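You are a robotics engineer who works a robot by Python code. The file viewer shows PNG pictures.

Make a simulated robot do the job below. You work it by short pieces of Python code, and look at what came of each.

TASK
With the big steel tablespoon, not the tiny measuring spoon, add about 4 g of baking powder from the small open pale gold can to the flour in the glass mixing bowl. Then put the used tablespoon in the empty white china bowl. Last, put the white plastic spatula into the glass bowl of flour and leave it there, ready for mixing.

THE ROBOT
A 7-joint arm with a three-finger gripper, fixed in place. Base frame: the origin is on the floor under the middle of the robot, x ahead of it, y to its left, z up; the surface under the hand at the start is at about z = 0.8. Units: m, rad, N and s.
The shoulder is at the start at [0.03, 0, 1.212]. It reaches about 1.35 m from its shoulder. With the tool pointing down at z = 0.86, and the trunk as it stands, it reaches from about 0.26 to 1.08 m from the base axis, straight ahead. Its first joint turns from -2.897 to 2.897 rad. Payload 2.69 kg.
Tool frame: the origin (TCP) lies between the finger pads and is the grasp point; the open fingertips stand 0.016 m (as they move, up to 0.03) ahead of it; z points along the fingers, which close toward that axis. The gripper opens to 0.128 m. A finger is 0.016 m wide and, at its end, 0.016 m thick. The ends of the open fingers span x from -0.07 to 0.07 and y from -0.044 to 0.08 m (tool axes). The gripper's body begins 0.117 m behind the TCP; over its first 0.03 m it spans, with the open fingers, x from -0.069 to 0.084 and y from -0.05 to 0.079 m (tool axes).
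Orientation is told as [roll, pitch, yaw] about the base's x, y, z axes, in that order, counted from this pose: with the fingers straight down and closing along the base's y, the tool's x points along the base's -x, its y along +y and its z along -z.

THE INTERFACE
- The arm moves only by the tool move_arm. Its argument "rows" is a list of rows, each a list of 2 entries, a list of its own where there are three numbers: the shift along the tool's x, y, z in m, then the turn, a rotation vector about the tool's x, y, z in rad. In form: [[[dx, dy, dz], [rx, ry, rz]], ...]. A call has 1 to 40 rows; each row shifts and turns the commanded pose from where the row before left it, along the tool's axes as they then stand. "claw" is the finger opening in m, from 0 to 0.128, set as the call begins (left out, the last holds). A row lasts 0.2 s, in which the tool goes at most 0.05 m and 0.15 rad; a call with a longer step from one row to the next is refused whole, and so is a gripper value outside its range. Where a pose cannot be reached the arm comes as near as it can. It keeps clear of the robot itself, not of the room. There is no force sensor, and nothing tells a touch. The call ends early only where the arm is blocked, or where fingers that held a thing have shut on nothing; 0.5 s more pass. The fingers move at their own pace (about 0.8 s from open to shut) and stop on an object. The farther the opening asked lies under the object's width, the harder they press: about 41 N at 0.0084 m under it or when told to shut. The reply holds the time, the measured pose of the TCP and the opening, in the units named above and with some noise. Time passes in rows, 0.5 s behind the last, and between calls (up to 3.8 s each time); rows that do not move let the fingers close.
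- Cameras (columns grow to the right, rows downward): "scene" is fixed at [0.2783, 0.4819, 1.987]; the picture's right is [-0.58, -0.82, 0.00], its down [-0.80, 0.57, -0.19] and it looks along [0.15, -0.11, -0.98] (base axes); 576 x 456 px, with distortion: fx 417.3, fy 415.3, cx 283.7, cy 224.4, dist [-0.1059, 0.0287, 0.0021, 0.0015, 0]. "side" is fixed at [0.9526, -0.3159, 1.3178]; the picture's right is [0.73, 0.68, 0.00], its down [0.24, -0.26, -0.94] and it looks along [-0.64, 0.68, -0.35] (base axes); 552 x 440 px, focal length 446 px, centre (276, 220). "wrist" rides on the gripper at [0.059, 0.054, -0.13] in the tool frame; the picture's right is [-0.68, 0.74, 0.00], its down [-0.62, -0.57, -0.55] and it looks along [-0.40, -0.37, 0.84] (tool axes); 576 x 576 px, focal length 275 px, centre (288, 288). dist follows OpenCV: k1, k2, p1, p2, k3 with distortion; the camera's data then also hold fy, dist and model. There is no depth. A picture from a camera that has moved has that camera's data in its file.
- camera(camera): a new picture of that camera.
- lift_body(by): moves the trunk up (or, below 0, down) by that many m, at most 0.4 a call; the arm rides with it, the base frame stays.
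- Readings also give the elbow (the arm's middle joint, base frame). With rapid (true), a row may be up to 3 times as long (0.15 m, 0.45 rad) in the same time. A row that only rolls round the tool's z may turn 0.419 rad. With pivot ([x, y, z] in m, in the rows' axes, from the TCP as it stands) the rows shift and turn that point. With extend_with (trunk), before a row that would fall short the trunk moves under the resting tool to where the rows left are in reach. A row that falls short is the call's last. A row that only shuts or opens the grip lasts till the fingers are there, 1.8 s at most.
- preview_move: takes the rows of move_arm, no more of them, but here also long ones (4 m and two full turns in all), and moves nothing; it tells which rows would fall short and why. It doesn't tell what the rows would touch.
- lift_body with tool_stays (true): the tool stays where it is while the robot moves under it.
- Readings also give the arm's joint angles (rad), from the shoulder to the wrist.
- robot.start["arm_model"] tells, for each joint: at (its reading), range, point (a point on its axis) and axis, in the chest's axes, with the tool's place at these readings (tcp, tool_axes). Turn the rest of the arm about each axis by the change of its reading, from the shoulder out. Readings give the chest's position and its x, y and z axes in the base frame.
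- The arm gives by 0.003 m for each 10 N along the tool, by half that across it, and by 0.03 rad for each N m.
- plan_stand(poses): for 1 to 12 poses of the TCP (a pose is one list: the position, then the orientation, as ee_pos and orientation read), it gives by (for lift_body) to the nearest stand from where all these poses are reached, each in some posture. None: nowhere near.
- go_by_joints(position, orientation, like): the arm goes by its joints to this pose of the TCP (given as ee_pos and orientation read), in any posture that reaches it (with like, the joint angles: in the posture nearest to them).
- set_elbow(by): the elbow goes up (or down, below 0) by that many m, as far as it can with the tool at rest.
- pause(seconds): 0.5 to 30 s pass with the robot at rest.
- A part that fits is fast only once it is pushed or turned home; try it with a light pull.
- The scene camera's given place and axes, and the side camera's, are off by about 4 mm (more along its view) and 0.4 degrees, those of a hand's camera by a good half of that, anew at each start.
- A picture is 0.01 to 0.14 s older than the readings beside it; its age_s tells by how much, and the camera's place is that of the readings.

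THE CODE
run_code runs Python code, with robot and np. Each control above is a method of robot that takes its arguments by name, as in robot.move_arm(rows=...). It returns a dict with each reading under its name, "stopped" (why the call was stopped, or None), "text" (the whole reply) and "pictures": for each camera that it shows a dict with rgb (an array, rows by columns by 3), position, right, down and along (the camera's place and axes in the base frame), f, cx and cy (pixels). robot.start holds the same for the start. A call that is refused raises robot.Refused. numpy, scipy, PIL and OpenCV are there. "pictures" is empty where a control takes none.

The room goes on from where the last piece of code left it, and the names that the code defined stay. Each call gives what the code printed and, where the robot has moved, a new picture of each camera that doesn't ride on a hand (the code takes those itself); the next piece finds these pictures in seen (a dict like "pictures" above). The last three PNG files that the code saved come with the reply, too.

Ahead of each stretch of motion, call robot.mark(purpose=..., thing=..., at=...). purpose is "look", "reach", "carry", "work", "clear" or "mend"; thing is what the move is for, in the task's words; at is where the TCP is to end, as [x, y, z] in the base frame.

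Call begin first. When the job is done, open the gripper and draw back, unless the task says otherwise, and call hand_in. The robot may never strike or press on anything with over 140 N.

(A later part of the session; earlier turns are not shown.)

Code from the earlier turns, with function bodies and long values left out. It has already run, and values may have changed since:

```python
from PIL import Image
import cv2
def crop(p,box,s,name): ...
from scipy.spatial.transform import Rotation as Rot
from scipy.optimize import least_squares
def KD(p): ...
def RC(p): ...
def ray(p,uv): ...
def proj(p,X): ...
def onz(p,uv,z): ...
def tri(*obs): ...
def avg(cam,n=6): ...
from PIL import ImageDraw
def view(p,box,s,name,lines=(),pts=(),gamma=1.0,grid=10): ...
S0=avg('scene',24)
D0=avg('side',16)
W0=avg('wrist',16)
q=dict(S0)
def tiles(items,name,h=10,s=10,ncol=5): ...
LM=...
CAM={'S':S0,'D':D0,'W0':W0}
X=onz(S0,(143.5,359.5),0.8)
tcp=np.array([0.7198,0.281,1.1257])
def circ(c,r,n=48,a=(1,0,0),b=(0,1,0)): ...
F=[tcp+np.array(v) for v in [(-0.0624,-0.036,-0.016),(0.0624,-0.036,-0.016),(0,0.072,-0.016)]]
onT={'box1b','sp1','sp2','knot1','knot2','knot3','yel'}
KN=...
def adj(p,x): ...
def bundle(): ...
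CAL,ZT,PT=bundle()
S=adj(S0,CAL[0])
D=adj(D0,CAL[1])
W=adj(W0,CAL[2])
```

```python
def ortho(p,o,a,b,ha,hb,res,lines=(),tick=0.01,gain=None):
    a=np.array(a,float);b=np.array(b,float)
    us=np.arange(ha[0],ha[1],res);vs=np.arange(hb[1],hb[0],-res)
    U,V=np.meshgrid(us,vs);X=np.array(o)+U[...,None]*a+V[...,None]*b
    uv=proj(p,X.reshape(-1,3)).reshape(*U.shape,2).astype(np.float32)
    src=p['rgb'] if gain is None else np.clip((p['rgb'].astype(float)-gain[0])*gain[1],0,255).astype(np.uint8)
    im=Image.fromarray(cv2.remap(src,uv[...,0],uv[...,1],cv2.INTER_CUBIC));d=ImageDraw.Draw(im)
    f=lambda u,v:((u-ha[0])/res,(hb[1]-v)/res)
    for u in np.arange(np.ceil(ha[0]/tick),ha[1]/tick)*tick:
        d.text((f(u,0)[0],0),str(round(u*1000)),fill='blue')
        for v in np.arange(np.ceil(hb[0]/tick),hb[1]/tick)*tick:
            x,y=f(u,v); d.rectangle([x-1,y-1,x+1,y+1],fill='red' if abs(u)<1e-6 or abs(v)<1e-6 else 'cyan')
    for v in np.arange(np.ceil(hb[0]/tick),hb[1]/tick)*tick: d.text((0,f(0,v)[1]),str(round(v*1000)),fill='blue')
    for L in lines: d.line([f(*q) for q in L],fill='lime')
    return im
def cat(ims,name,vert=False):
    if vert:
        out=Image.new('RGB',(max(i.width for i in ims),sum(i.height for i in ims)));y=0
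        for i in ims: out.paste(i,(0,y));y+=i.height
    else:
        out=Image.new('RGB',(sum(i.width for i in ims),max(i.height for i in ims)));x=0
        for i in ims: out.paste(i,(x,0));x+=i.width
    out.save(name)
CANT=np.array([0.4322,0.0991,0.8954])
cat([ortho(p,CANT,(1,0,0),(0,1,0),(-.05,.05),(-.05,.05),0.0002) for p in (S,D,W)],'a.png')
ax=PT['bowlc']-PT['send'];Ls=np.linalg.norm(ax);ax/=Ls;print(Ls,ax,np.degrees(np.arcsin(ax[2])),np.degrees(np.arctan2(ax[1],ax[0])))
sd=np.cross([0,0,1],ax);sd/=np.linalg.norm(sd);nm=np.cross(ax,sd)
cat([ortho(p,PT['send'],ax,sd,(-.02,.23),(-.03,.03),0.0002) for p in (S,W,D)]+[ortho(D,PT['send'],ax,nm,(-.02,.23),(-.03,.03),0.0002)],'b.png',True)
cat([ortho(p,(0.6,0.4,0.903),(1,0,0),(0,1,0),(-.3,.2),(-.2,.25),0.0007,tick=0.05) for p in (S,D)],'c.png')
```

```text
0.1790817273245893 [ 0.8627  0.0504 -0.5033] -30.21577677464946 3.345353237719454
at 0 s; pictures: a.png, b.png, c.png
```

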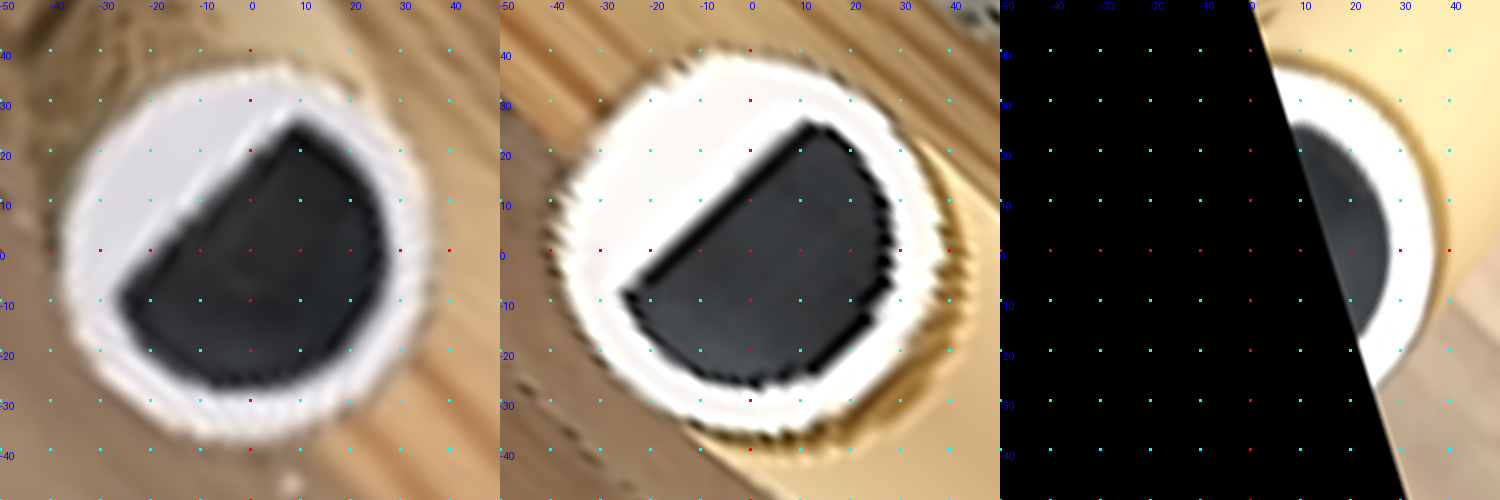

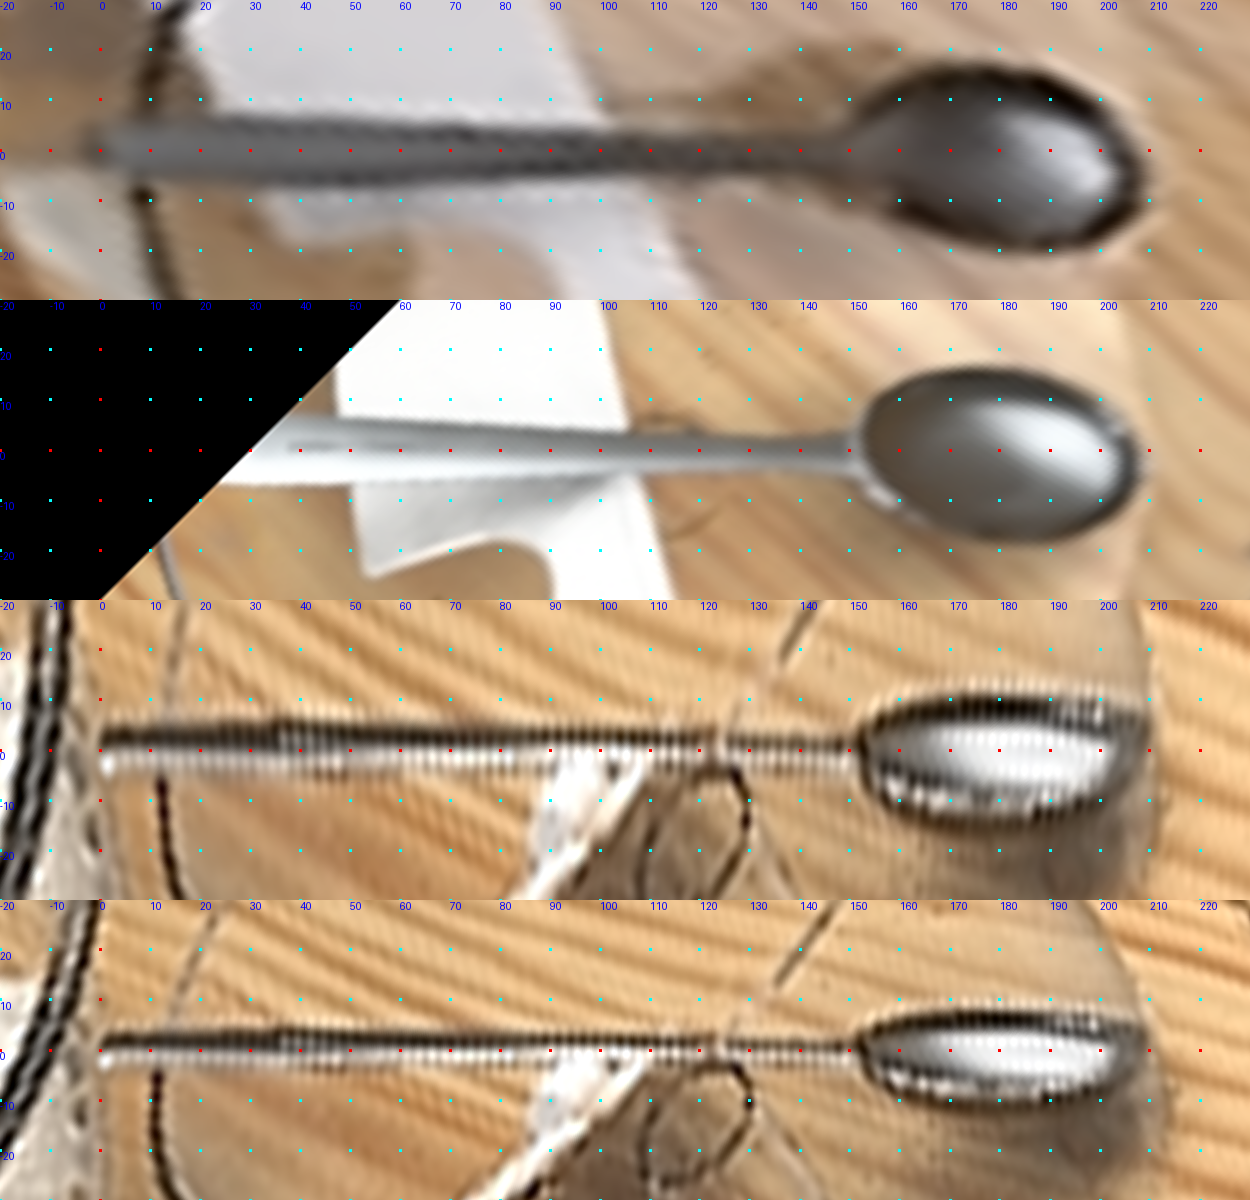

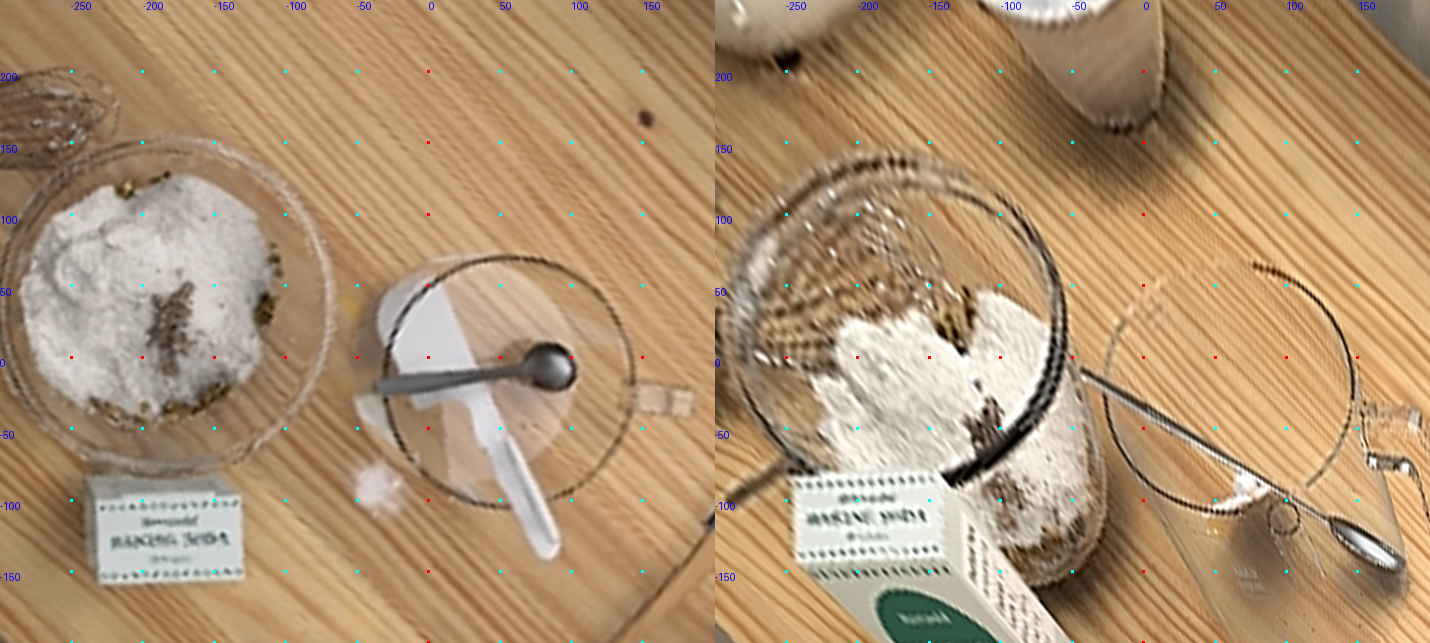

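```python
q=dict(S); q['rgb']=np.clip((S['rgb'].astype(float)-28)*8,0,255).astype(np.uint8)
view(q,(342,158,382,202),20,'a.png',grid=5,lines=[circ(CANT-[0,0,d],0.0355) for d in (0.04,0.06,0.08)])
# spoon bowl rim from dark outline
def fitcirc(obs,x0):
    def res(v):
        r=[]
        for p,uvs in obs:
            for uv in uvs: r.append(np.linalg.norm(onz(p,uv,v[2])[:2]-v[:2])-v[3])
        return r
    s=least_squares(res,x0); return s.x,np.abs(s.fun).max()
JUG=fitcirc([(S,[(198.8,169),(230,139.6),(262.3,168),(230,200),(213.5,145),(252,191),(208,190.5)]),(D,[(371,291.5),(472,306),(435,323.8),(450,283),(400,274),(385,310),(466.5,316)]),(W,[(234.3,55),(410.5,42),(316,161.6),(278,150),(352,152)])],[0.66,0.38,0.9,0.087]);print('jug',JUG)
print('spat corner',tri((S,(249.2,183)),(W,(270,47))))
print('spat notch',tri((S,(241.4,175)),(W,(293.6,70))))
view(S,(95,200,325,350),5,'b.png')
view(D,(265,205,480,315),6,'c.png')
```

```text
jug (array([0.6571, 0.3829, 0.9008, 0.0873]), np.float64(0.0018426925723655507))
spat corner (array([0.6058, 0.3586, 0.8594]), [0.0004, 0.0004])
spat notch (array([0.6378, 0.3638, 0.8613]), [0.0001, 0.0001])
at 0 s; pictures: a.png, b.png, c.png
```

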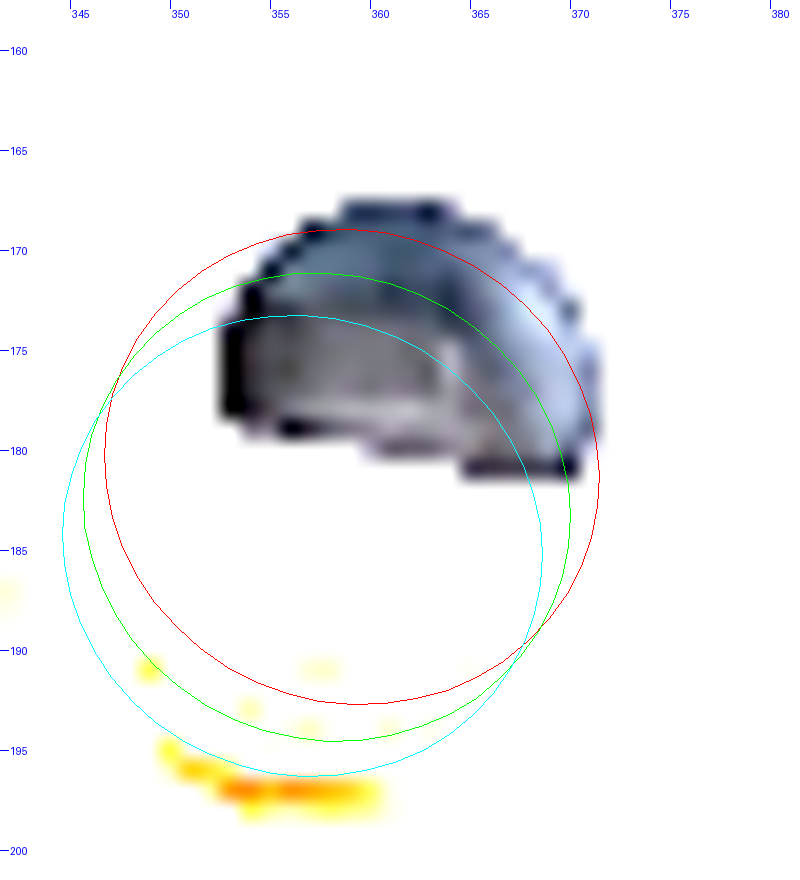

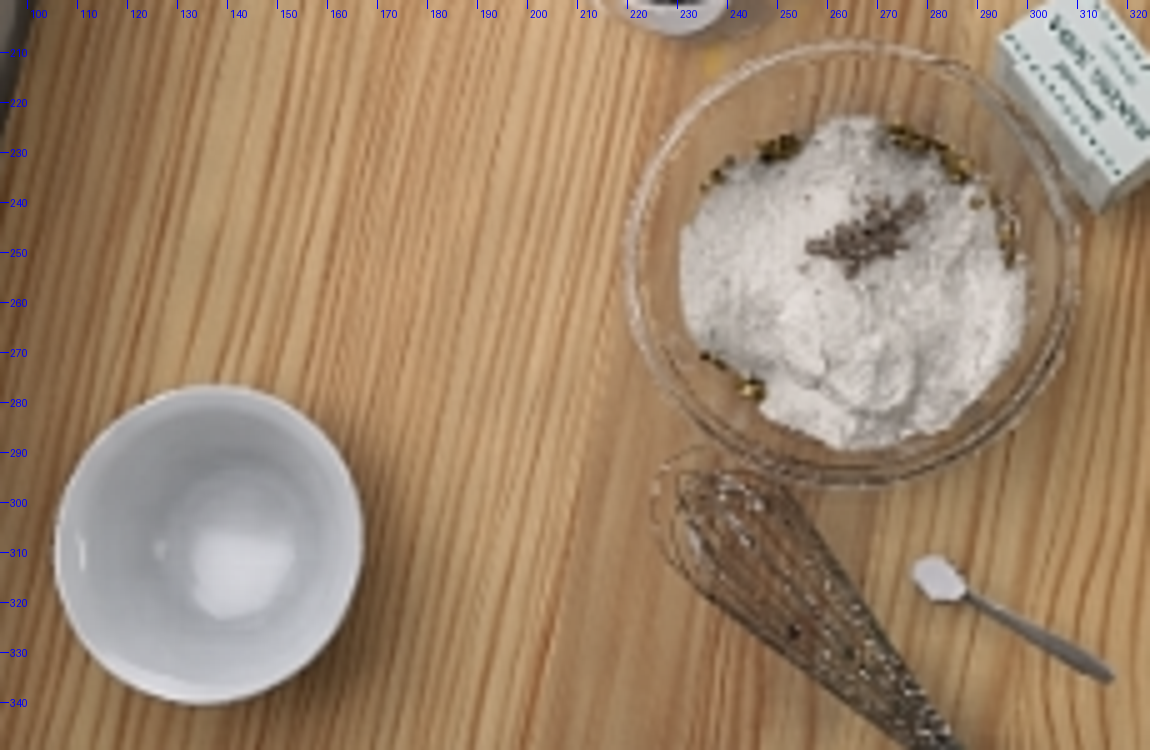

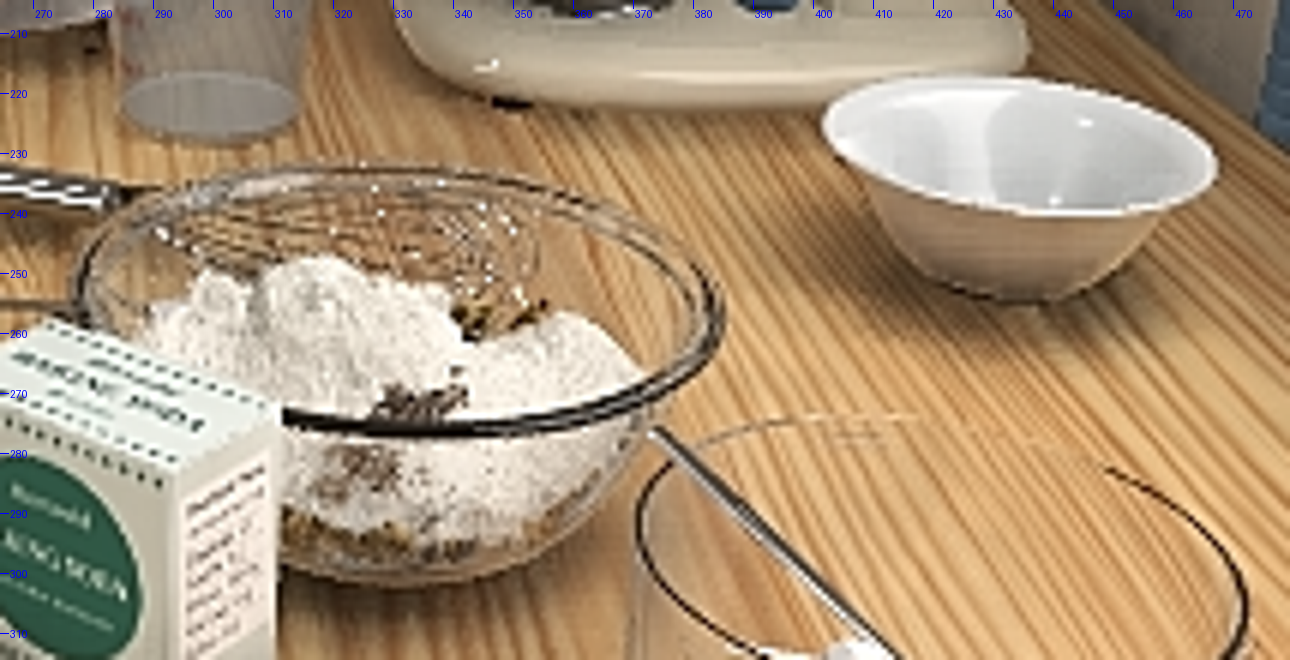

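```python
GB=fitcirc([(S,[(219.5,251),(266,208.2),(310.6,252),(264,297.3)]),(D,[(276.2,254),(325,231.6),(385.3,257),(338,277.3)])],[0.42,0.44,0.9,0.12]);print('glass',GB)
WB=fitcirc([(S,[(105.3,310),(137,276.4),(167,307),(135,340.3)]),(D,[(401.5,225),(430,217),(467.4,232),(440,240.3)])],[0.5,0.8,0.87,0.09]);print('white',WB)
print('spice',tri((S,(268,247)),(D,(333,272))))
# outline of the spoon bowl by strongest radial edge
from scipy.ndimage import map_coordinates,gaussian_filter
def edgepts(p,c,a,b,ra,rb,angs,lo=0.6,hi=1.35,feat=None):
    im=p['rgb'].astype(float); f=(im[...,0]-im[...,2]) if feat is None else feat
    out=[]
    for t in angs:
        ks=np.linspace(lo,hi,120); X=c+np.outer(ks,ra*np.cos(t)*a+rb*np.sin(t)*b); uv=proj(p,X)
        v=map_coordinates(f,[uv[:,1],uv[:,0]],order=3); g=np.gradient(v); out.append(uv[np.argmax(g)])
    return np.array(out)
angs=np.radians(np.arange(-140,141,10))
E=[(p,edgepts(p,PT['bowlc'],ax,sd,0.0285,rb,angs,0.85,1.25,feat=p['rgb'][...,0].astype(float))) for p,rb in((S,0.018),(W,0.0175),(D,0.0135))]
def spR(az,sl,ro):
    a=np.array([np.cos(az)*np.cos(sl),np.sin(az)*np.cos(sl),-np.sin(sl)]);s=np.array([-np.sin(az),np.cos(az),0]);n=np.cross(a,s)
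    return np.column_stack([a,s*np.cos(ro)+n*np.sin(ro),n*np.cos(ro)-s*np.sin(ro)])
def res(v):
    R=spR(*v[3:6]);r=[]
    for p,uvs in E:
        t=np.linspace(0,2*np.pi,1500);c=proj(p,v[:3]+np.outer(np.cos(t)*v[6],R[:,0])+np.outer(np.sin(t)*v[7],R[:,1]))
        cc=c.astype(np.float32).reshape(-1,1,2)
        r+=[cv2.pointPolygonTest(cc,(float(u[0]),float(u[1])),True)+v[8]*p['f']/np.linalg.norm(p['position']-v[:3]) for u in uvs]
    return np.r_[r,(v[8]-0.0005)/0.0005]
s=least_squares(res,np.r_[PT['bowlc'],0.058,0.527,-0.2,0.028,0.0175,0.0005],loss='soft_l1',f_scale=0.3,diff_step=1e-3,x_scale=[.001]*3+[.03]*3+[.001]*3)
print(s.x,np.degrees(s.x[3:6]),np.sqrt(np.mean(s.fun**2)))
R=spR(0.0584,0.5274,s.x[5])
cat([ortho(p,PT['send'],R[:,0],R[:,1],(-.02,.23),(-.03,.03),0.0002) for p in (S,W,D)],'b.png',True)
```

```text
glass (array([0.4147, 0.4367, 0.8951, 0.1207]), np.float64(0.0016723899403262715))
white (array([0.493 , 0.8064, 0.8672, 0.0856]), np.float64(0.001615438366817351))
spice (array([0.4297, 0.4232, 0.8547]), [0.0051, 0.0051])
[ 0.7166  0.3874  0.8175 -0.0202  0.494  -0.2211  0.0278  0.0182  0.0005] [ -1.1547  28.3021 -12.6693] 0.4991766512071207
at 0 s; pictures: b.png
```

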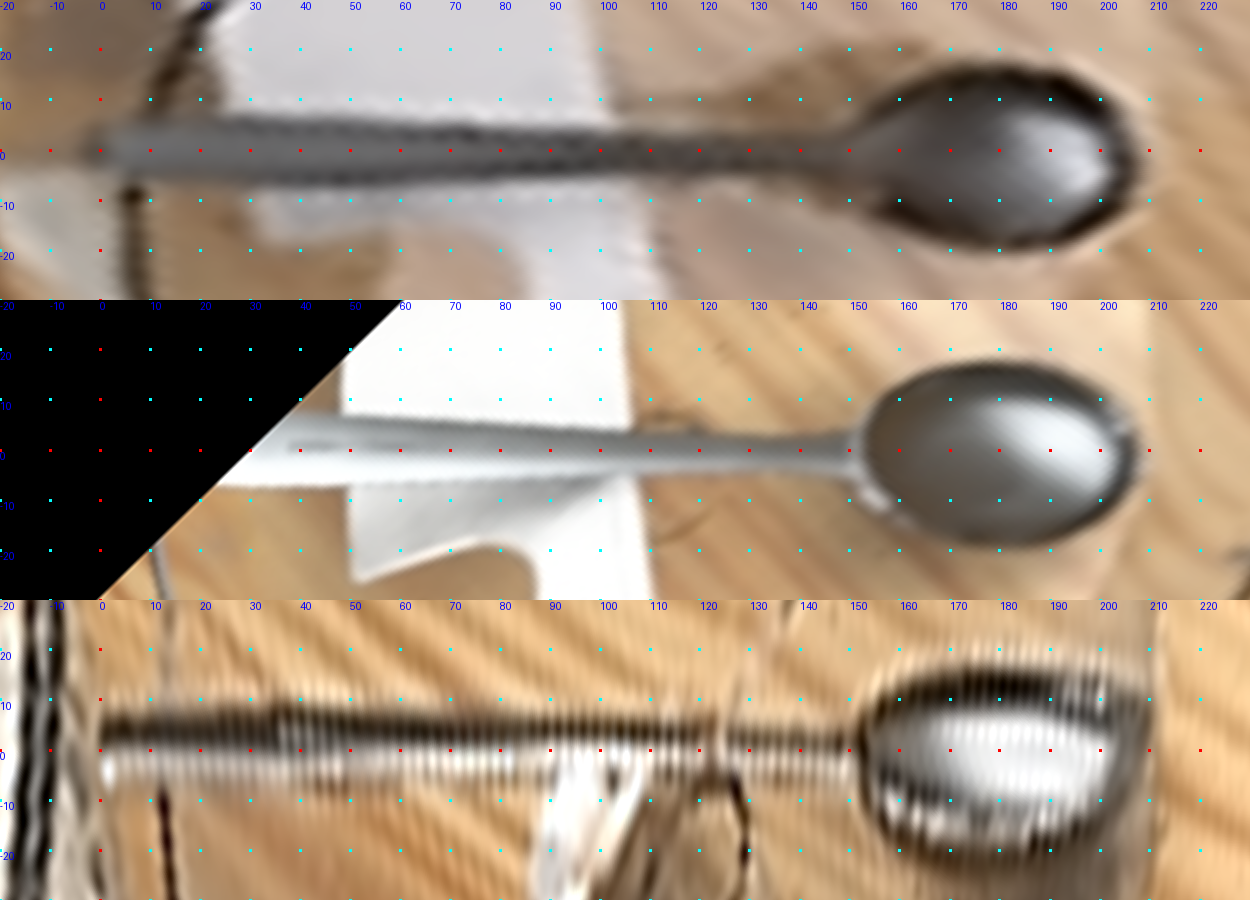

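```python
R0=np.diag([-1.,1,-1])
def T(p,R):
    M=np.eye(4);M[:3,:3]=R;M[:3,3]=p;return M
inv=np.linalg.inv
def Tread(r): return T(r['ee_pos'],Rot.from_euler('xyz',r['orientation']).as_matrix()@R0)
def rpy(M): return Rot.from_matrix(M[:3,:3]@R0).as_euler('xyz')
def ap(M,X): return np.array(X,float)@M[:3,:3].T+M[:3,3]
def tr(*v): return T(np.array(v,float).ravel(),np.eye(3))
def lerp(A,B,t):
    rv=Rot.from_matrix(A[:3,:3].T@B[:3,:3]).as_rotvec()
    return T(A[:3,3]+t*(B[:3,3]-A[:3,3]),A[:3,:3]@Rot.from_rotvec(rv*t).as_matrix())
def torows(A,poses):
    rows=[]
    for B in poses:
        d=inv(A)@B; rows.append([d[:3,3].tolist(),Rot.from_matrix(d[:3,:3]).as_rotvec().tolist()]);A=B
    return rows
def timed(dense,v=0.04,w=0.13,ease=True):
    # resample a dense pose path into rows with gentle start and stop
    c=[0]
    for A,B in zip(dense[:-1],dense[1:]):
        d=inv(A)@B; c.append(c[-1]+max(np.linalg.norm(d[:3,3])/v,Rot.from_matrix(d[:3,:3]).magnitude()/w,1e-9))
    c=np.array(c);L=c[-1];n=max(1,int(np.ceil(L)))
    while True:
        k=np.arange(n); sp=np.minimum(1,np.minimum((k+1)/3,(n-k)/3)) if ease else np.ones(n)
        if sp.sum()>=L: break
        n+=1
    out=[]
    for s in np.cumsum(sp)/sp.sum()*L:
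        i=min(np.searchsorted(c,s,side='right')-1,len(c)-2); out.append(lerp(dense[i],dense[i+1],(s-c[i])/(c[i+1]-c[i])))
    return out
def line(A,B,n=40): return [lerp(A,B,t) for t in np.linspace(0,1,n)]
CMD=Tread(robot.start); LAST=robot.start
def run(poses,claw=None):
    global CMD,LAST
    for i in range(0,len(poses),40):
        ch=poses[i:i+40]; kw={} if claw is None else {'claw':claw}
        r=robot.move_arm(rows=torows(CMD,ch),**kw); LAST=r; CMD=ch[-1]
        if r['stopped']: print('STOPPED',r['text']); CMD=Tread(r); break
    e=inv(CMD)@Tread(r)
    print('t',r['time'],'pos',r['ee_pos'],'open',r['opening'],'err mm',e[:3,3]*1000,'rad',Rot.from_matrix(e[:3,:3]).as_rotvec(),'\nq',r['joint angles'],'elbow',r['elbow'])
    return r
def fingers(M,op,ext=0.029):
    r=op/2+0.008
    return [(ap(M,[r*np.cos(a),r*np.sin(a),ext]),ap(M,[r*np.cos(a),r*np.sin(a),ext-0.07])) for a in np.radians([90,210,330])]
def graspT(s_c,alpha,phi,w,depth):
    # tool pose in the utensil frame; depth = tool z of the handle on the tool axis
    z=np.array([np.cos(alpha),0,-np.sin(alpha)]);e=np.array([np.sin(alpha),0,np.cos(alpha)]);g=np.cross(z,e)
    x=e*np.cos(phi)-g*np.sin(phi);y=np.cross(z,x);R=np.column_stack([x,y,z])
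    fd=[R@[np.cos(a),np.sin(a),0] for a in np.radians([90,210,330])];single=max(fd,key=lambda v:abs(v[1]))
    r=(w+0.016)/1.5
    return T(np.array([s_c,0,0])-z*depth-single*r/4,R)
SP0=T(PT['send'],spR(0.0584,0.5274,np.radians(-12)))
print(tri((S,(249.2,183)),(W,(270,47)),(D,(390,312))),proj(D,[[0.6058,0.3586,0.8594],[0.6378,0.3638,0.8613],[0.6809,0.2646,0.9189]]))
rim=circ(JUG[0][:3],JUG[0][3],720)
def segd(P,a,b):
    t=np.clip((P-a)@(b-a)/((b-a)@(b-a)),0,1);return np.linalg.norm(P-a-t[:,None]*(b-a),axis=1).min()
CT=inv(Tread(robot.start))@T(W['position'],RC(W).T)
def wcam(M):
    C=M@CT;q=dict(W);q['position']=C[:3,3];q['right'],q['down'],q['along']=C[:3,:3].T;return q
for al,sc in [(45,0.063),(50,0.060),(55,0.057),(60,0.055)]:
    a=np.radians(al);dep=0.029-0.007-0.016/np.tan(a)
    G=graspT(sc,a,np.radians(60),0.012,dep);M=SP0@G
    print(al,sc,'tcp',M[:3,3],rpy(M),'rim clr',[round(segd(rim,*f)-0.009,4) for f in fingers(M,0.036)],'tips',[f[0] for f in fingers(M,0.036)],'img',proj(wcam(M),ap(SP0,[[0.151,0,0],[0.208,0,0]])).ravel())
```

```text
(array([0.6082, 0.3597, 0.8579]), [0.0021, 0.0031, 0.0051]) [[385.8493 310.7259]
 [402.7829 315.1291]
 [400.6593 319.3148]]
45 0.063 tcp [0.615  0.3785 0.8839] [ 0.3041 -0.0347 -1.9121] rim clr [np.float64(0.0531), np.float64(0.0082), np.float64(0.0194)] tips [array([0.6464, 0.3667, 0.8641]), array([0.6036, 0.3575, 0.8532]), array([0.6187, 0.3999, 0.8516])] img [310.9575 145.9364 327.1768  76.2317]
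50 0.06 tcp [0.6125 0.3789 0.8881] [ 0.2291 -0.0768 -1.9236] rim clr [np.float64(0.0532), np.float64(0.0085), np.float64(0.0201)] tips [array([0.6418, 0.3662, 0.8658]), array([0.5982, 0.3576, 0.8587]), array([0.6137, 0.3998, 0.8552])] img [315.2226 133.2861 334.2995  55.4707]
55 0.057 tcp [0.6104 0.3792 0.8918] [ 0.1544 -0.1196 -1.932 ] rim clr [np.float64(0.0526), np.float64(0.0081), np.float64(0.0204)] tips [array([0.6375, 0.3658, 0.8674]), array([0.5933, 0.3578, 0.8641]), array([0.6091, 0.3997, 0.8587])] img [319.8114 120.3261 342.2886  32.8736]
60 0.055 tcp [0.6096 0.3796 0.8948] [ 0.0795 -0.1629 -1.9371] rim clr [np.float64(0.0522), np.float64(0.008), np.float64(0.021)] tips [array([0.6343, 0.3654, 0.8683]), array([0.5899, 0.3582, 0.8689]), array([0.6058, 0.3997, 0.8616])] img [324.2989 108.6977 350.8674   9.7462]
at 0 s; pictures: none, as the robot has not moved
```

```python
al=np.radians(55)
G=graspT(0.054,al,np.radians(60),0.012,0.029-0.008-0.016/np.tan(al))
MG=SP0@G; MPRE=MG@tr(0,0,-0.075)
AZ=np.radians(133)
def spoon_at(tip,az,sl,ro=0,s=0.208):
    R=spR(az,sl,ro);return T(np.array(tip)-R[:,0]*s,R)
seq=[MPRE,MG,tr(0,0,0.15)@MG]+[spoon_at(CANT+[0,0,dz],AZ,np.radians(sl))@G for dz,sl in[(0.05,60),(-0.085,85),(-0.07,50),(0,25),(0.04,0)]]
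seq+=[spoon_at([0.42,0.45,0.95],np.radians(100),0)@G,spoon_at([0.42,0.45,0.9],np.radians(100),np.radians(80))@G,spoon_at([0.49,0.85,0.82],np.radians(80),np.radians(25))@G]
print(robot.preview_move(rows=torows(CMD,seq))['text'])
for m in seq: print(m[:3,3],rpy(m))
```

```text
every row is in reach
[0.6002 0.3912 0.9659] [ 0.1544 -0.1196 -1.932 ]
[0.6079 0.3789 0.8924] [ 0.1544 -0.1196 -1.932 ]
[0.6079 0.3789 1.0424] [ 0.1544 -0.1196 -1.932 ]
[0.4853 0.049  1.0876] [-0.3838 -0.2129  0.2684]
[0.4396 0.098  0.9701] [-0.8012 -0.3931  0.3951]
[0.5014 0.0317 0.9528] [-0.228  -0.1298  0.2418]
[ 0.532  -0.001   0.9701] [0.1515 0.0869 0.2335]
[ 0.5445 -0.0145  0.9434] [0.5451 0.2909 0.3087]
[0.4523 0.2936 0.958 ] [ 0.5451  0.2909 -0.2672]
[0.428  0.4313 1.0586] [-0.7137 -0.3614 -0.2131]
[0.4701 0.7101 0.8947] [ 0.1515  0.0869 -0.6915]
at 0 s; pictures: scene, side
```

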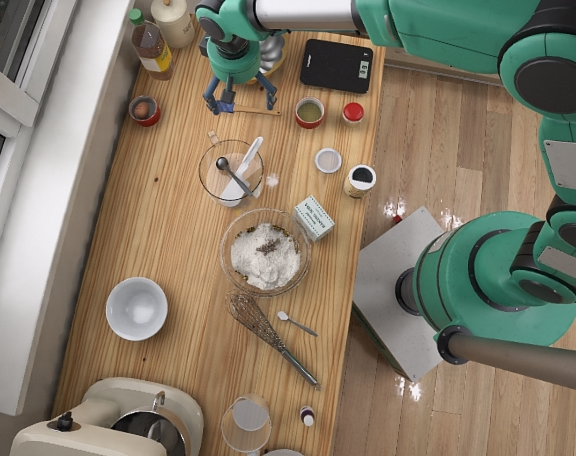

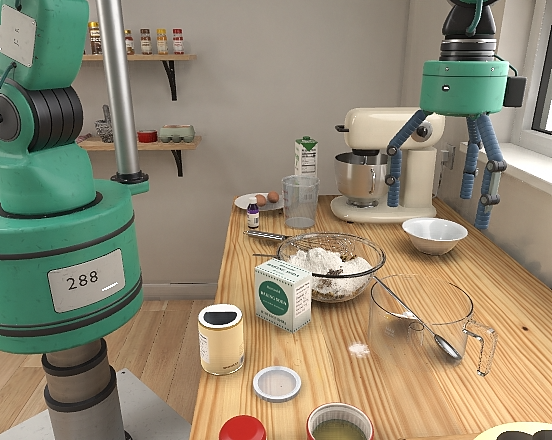

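```python
MPRE=MG@tr(0,0,-0.06)
robot.mark(purpose='reach',thing='big steel tablespoon',at=MG[:3,3].tolist())
r=run(timed(line(CMD,MPRE),w=0.14),claw=0.036)
def wrist(n=8):
    rs=[robot.camera(camera='wrist') for i in range(n)];ps=[x['pictures']['wrist'] for x in rs]
    p=dict(ps[0]); p['f32']=np.mean([q['rgb'].astype(float) for q in ps],0); p['rgb']=p['f32'].round().astype(np.uint8)
    for k in ['position','right','down','along']: p[k]=np.mean([q[k] for q in ps],0)
    return p
W1r=wrist();W1=adj(W1r,CAL[2]);M1=Tread(r)
t=np.linspace(0,2*np.pi,49)
BOWL=np.c_[0.179+0.028*np.cos(t),0.018*np.sin(t),0*t]
HAND=np.array([[0.151,0.0035,0],[0.036,0.0067,0],[0,0.0055,0],[0,-0.0055,0],[0.036,-0.0067,0],[0.151,-0.0035,0]])
def fcirc(M,op,ext=0.029): return [circ(f[0],0.008,a=M[:3,0],b=M[:3,1]) for f in fingers(M,op,ext)]
view(W1,(130,50,450,370),3.5,'a.png',lines=[ap(SP0,BOWL),ap(SP0,HAND)]+fcirc(M1,r['opening']),grid=20)
D1r=avg('side');D1=adj(D1r,CAL[1])
view(D1,(340,170,490,370),5,'b.png',lines=fcirc(M1,r['opening']))
view(W1,(0,0,576,576),2,'c.png',grid=20)
```

```text
t 3.9 pos [0.6009, 0.389, 0.9508] open 0.036 err mm [-0.0426 -0.9453  0.2964] rad [ 0.0004 -0.0014 -0.0002] 
q [-0.675, 0.428, 0.447, 1.623, -0.305, 0.693, 2.841] elbow [0.3043, 0.2224, 1.6048]
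at 4 s; pictures: scene, side, a.png, b.png, c.png
```

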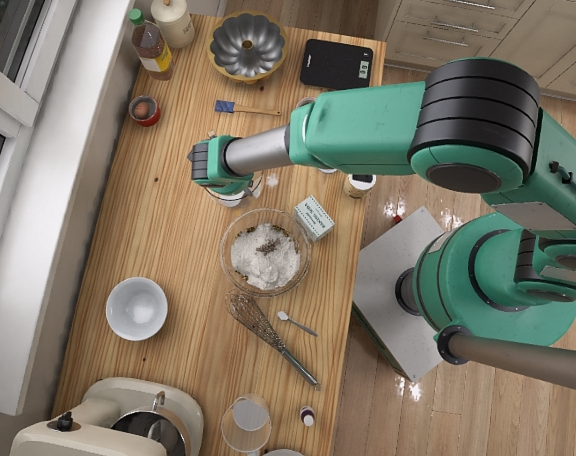

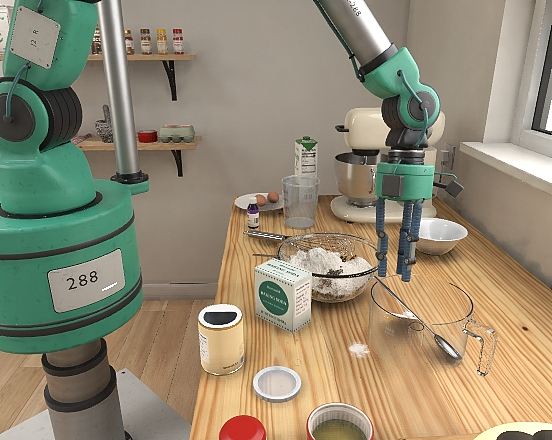

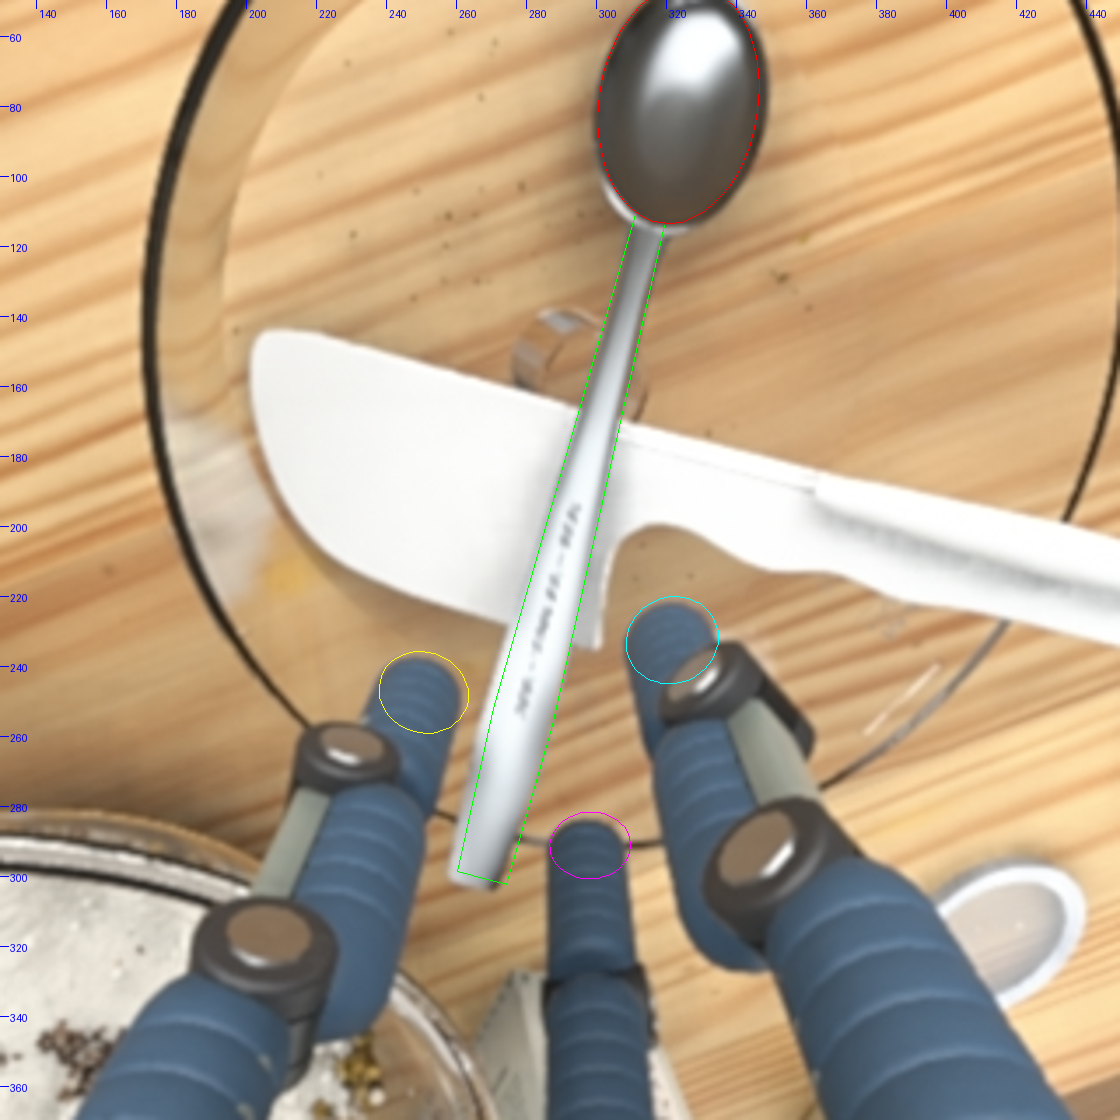

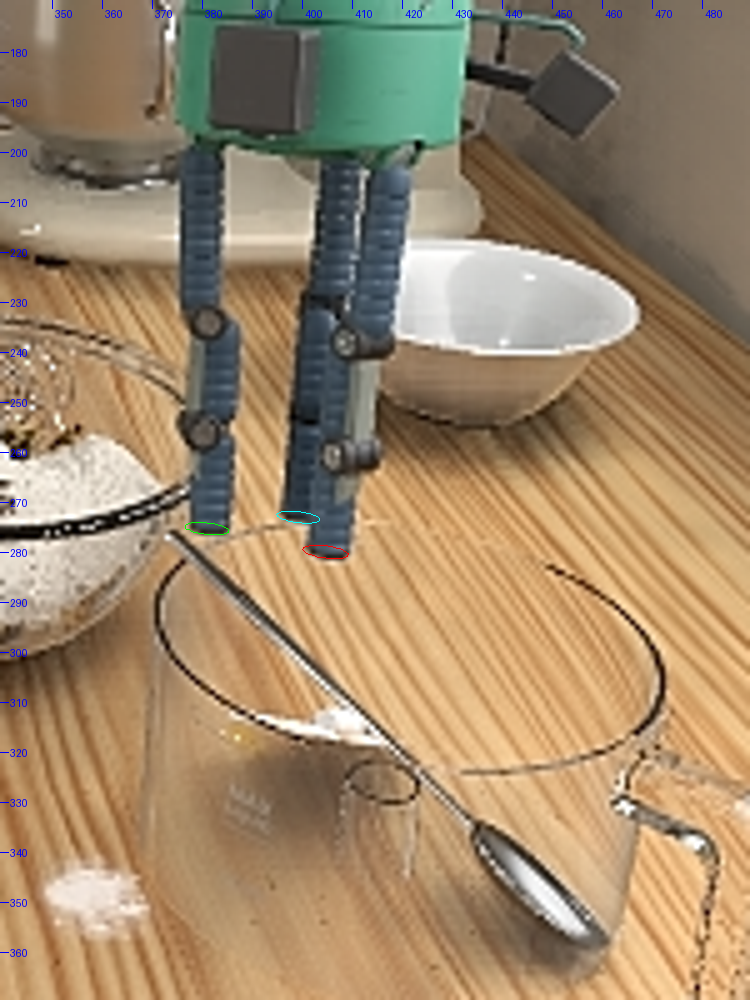

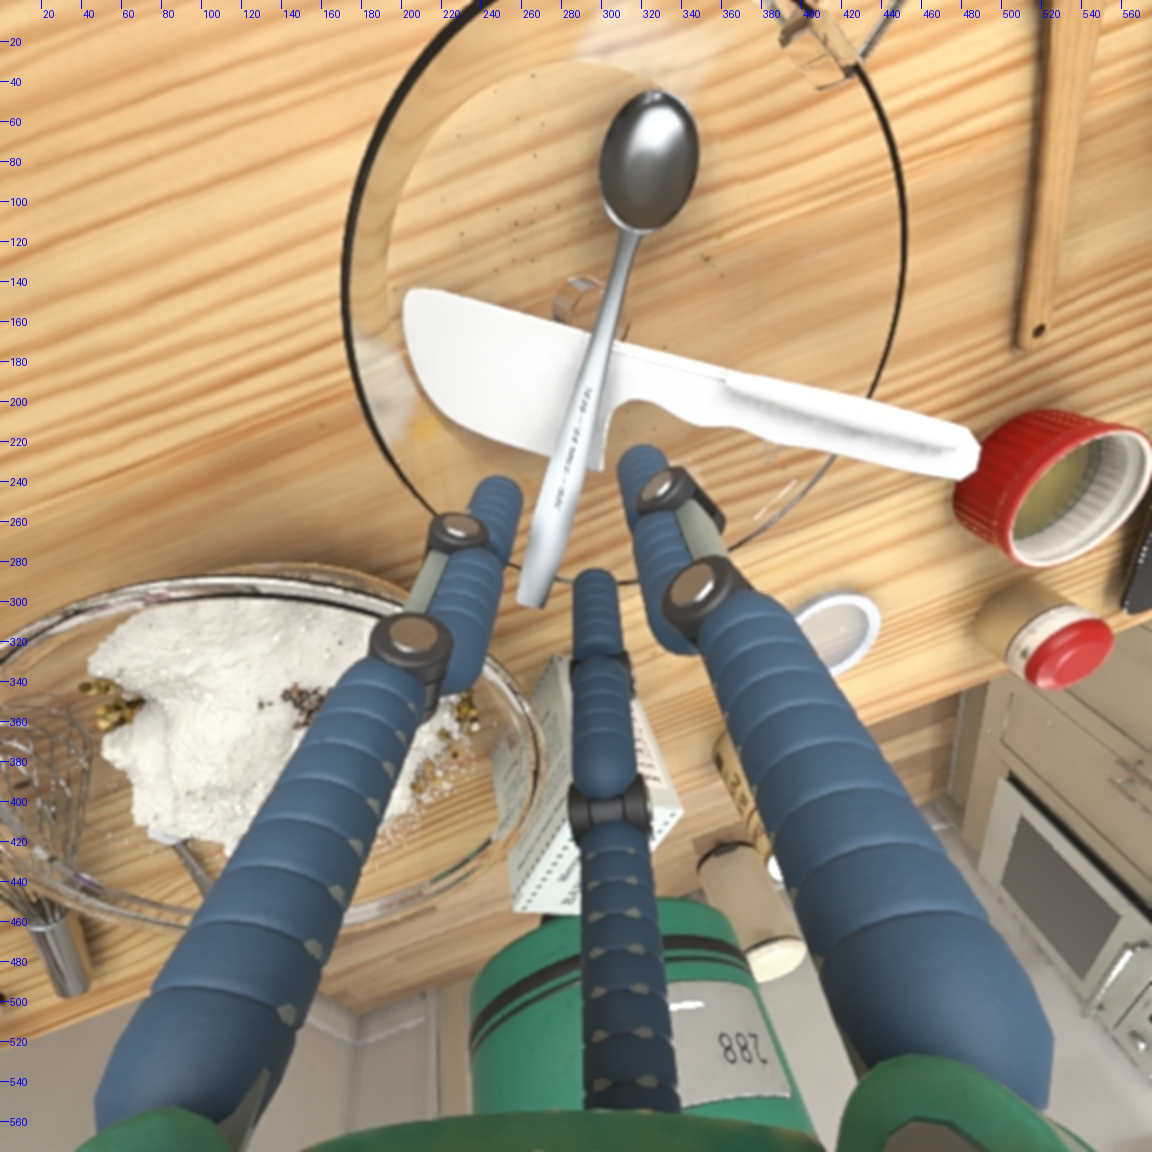

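```python
CAM['W1']=W1r
LM['hole']['W1']=(518.7,164.6);LM['yel']['W1']=(211.5,213.5);LM['send']['W1']=(264.5,302);LM['bowlc']['W1']=(323.8,80.5)
LM['box1']['W1']=(340.5,406);LM['box3']['W1']=(256,455)
LM['spc']={'S':(249.2,183),'W0':(270,47),'W1':(301,234.8)}
LM['spe']={'S':(260.5,136.7),'W0':(254,174.3),'W1':(489,227)}
LM['sptip']={'S':(214.3,202.5),'W1':(204,144.5)}
F1=[f[0] for f in fingers(M1,0.036,0.0285)]
KN+=[('D',F1[0],(405,279.6)),('D',F1[1],(381.3,274.8)),('W1',F1[0],(321.2,232.8)),('W1',F1[1],(297.6,292.2)),('W1',F1[2],(249,247.8))]
del LM['sptip']
CAL,ZT,PT=bundle()
for k in ['send','bowlc','spc','spe','box1']: print(k,PT[k])
S=adj(S0,CAL[0]);D=adj(D0,CAL[1]);W=adj(W0,CAL[2]);W1=adj(W1r,CAL[2])
CT=inv(Tread(robot.start))@T(W['position'],RC(W).T)
ax=PT['bowlc']-PT['send'];Ls=np.linalg.norm(ax);ax/=Ls;print(Ls,np.degrees(np.arcsin(ax[2])),np.degrees(np.arctan2(ax[1],ax[0])))
SP0=T(PT['send'],spR(np.arctan2(ax[1],ax[0]),-np.arcsin(ax[2]),np.radians(-12)))
cat([ortho(p,PT['send'],SP0[:3,0],SP0[:3,1],(-.01,.22),(-.022,.022),0.00016) for p in (W1,W)],'b.png',True)
view(W1,(262,185,312,262),14,'a.png',gamma=2)
MG=SP0@G
print(MG[:3,3],'rim clr',[round(segd(rim,*f)-0.009,4) for f in fingers(MG,0.036)],'tips',[f[0] for f in fingers(MG,0.036)])
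print('can top',tri((S,(362,176.6)),(D,(219.7,315.2))))
```

```text
cost 23.360521308393732 142 zt 0.8005157900846749
[[ 0.0017  0.0003 -0.0089 -0.001  -0.0069 -0.0032]
 [ 0.0004  0.0008  0.002   0.002  -0.0015 -0.0024]
 [-0.     -0.0011  0.0012 -0.0008  0.0013  0.0028]]
send [0.5599 0.38   0.9088]
bowlc [0.7154 0.3879 0.819 ]
spc [0.605  0.3585 0.8569]
spe [0.6793 0.2649 0.9248]
box1 [0.4668 0.2486 0.9125]
0.17968493421105372 -29.986853673109696 2.887101911564922
[0.6063 0.3795 0.8923] rim clr [np.float64(0.0488), np.float64(0.0042), np.float64(0.0168)] tips [array([0.6335, 0.3658, 0.8679]), array([0.5892, 0.3582, 0.8645]), array([0.6054, 0.3999, 0.8592])]
can top (array([0.4309, 0.0988, 0.8952]), [0.0009, 0.0009])
at 4 s; pictures: b.png, a.png
```

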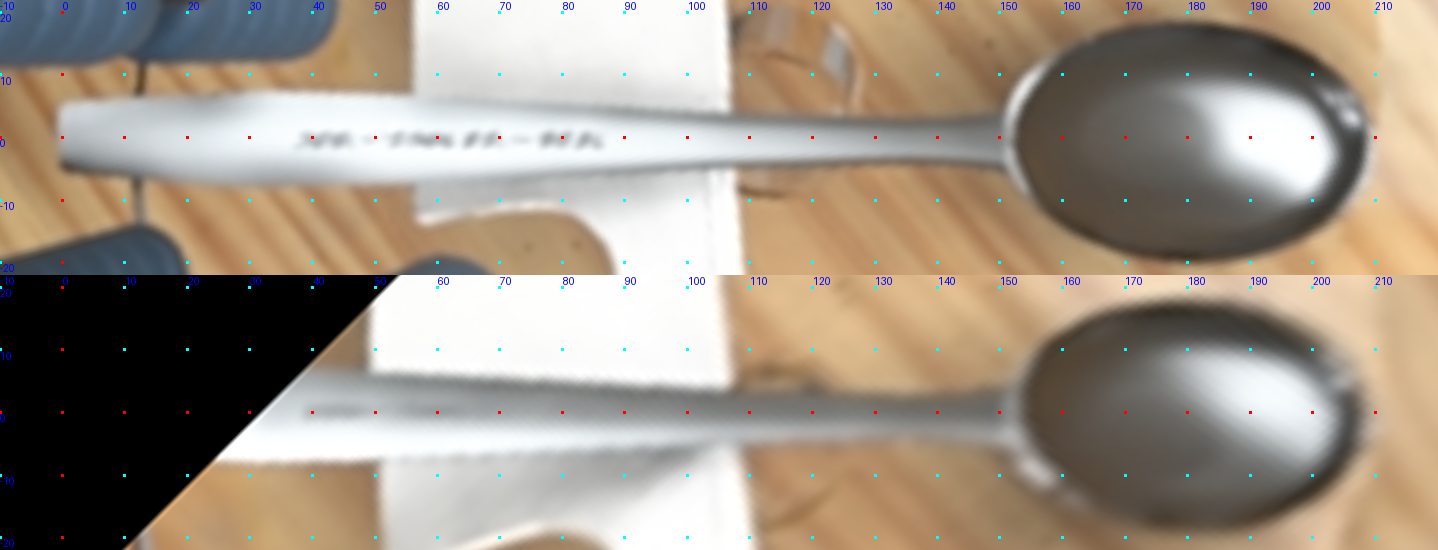

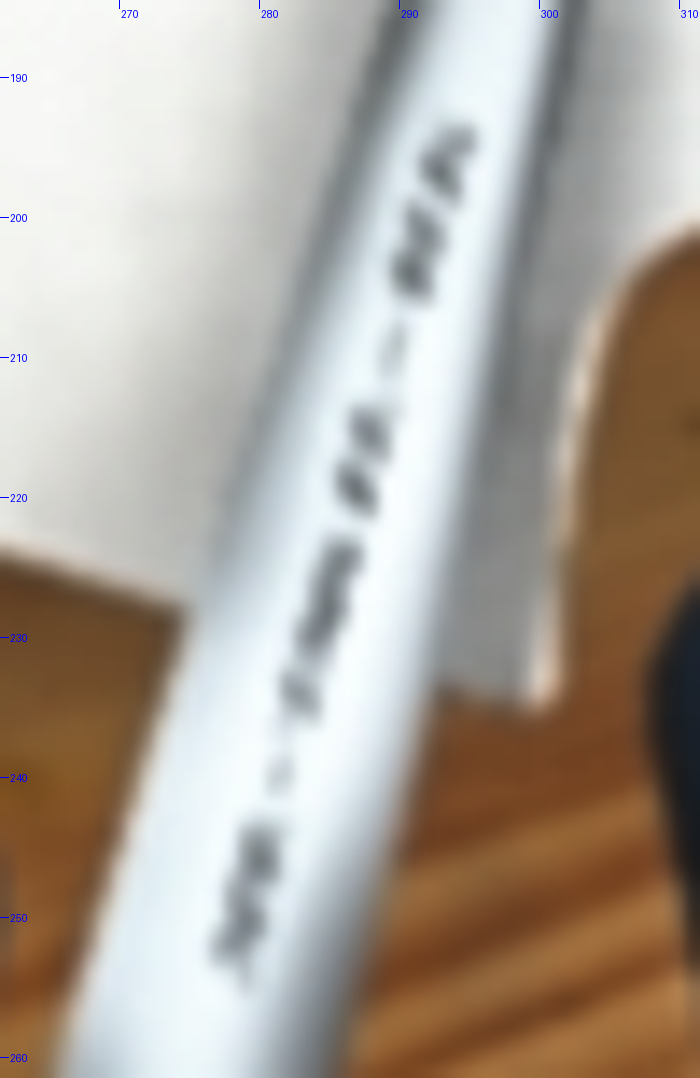

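```python
G=graspT(0.055,al,np.radians(60),0.013,0.029-0.009-0.016/np.tan(al))
MG=SP0@G
robot.mark(purpose='reach',thing='big steel tablespoon',at=MG[:3,3].tolist())
r=run(timed(line(CMD,MG),v=0.018))
W2=adj(wrist(3),CAL[2])
BOWL=np.c_[0.18+0.029*np.cos(t),0.019*np.sin(t),0*t]
HAND=np.array([[0.151,0.004,0],[0.135,0.0033,0],[0.036,0.0073,0],[0,0.0055,0],[0,-0.0055,0],[0.036,-0.0073,0],[0.135,-0.0033,0],[0.151,-0.004,0]])
view(W2,(170,10,430,390),3,'a.png',lines=[ap(SP0,BOWL),ap(SP0,HAND)],grid=20)
if not r['stopped']:
    r=run([CMD,CMD],claw=0.016)
W3=adj(wrist(3),CAL[2])
view(W3,(170,10,430,390),3,'b.png',lines=[ap(SP0,BOWL),ap(SP0,HAND)],grid=20)
view(adj(avg('side'),CAL[1]),(340,220,490,380),6,'c.png',lines=[ap(SP0,BOWL)])
```

```text
t 5.4 pos [0.6058, 0.3793, 0.8892] open 0.036 err mm [-0.2301 -1.7025  1.4245] rad [0.0041 0.0028 0.001 ] 
q [-0.658, 0.489, 0.49, 1.597, -0.337, 0.609, 2.873] elbow [0.3328, 0.2365, 1.5701]
t 6.5 pos [0.6061, 0.3794, 0.8895] open 0.0214 err mm [-0.0652 -1.4113  1.1452] rad [-0.0021  0.0032 -0.0009] 
q [-0.661, 0.487, 0.492, 1.599, -0.351, 0.607, 2.887] elbow [0.3328, 0.2368, 1.5723]
at 7 s; pictures: scene, side, a.png, b.png, c.png
```

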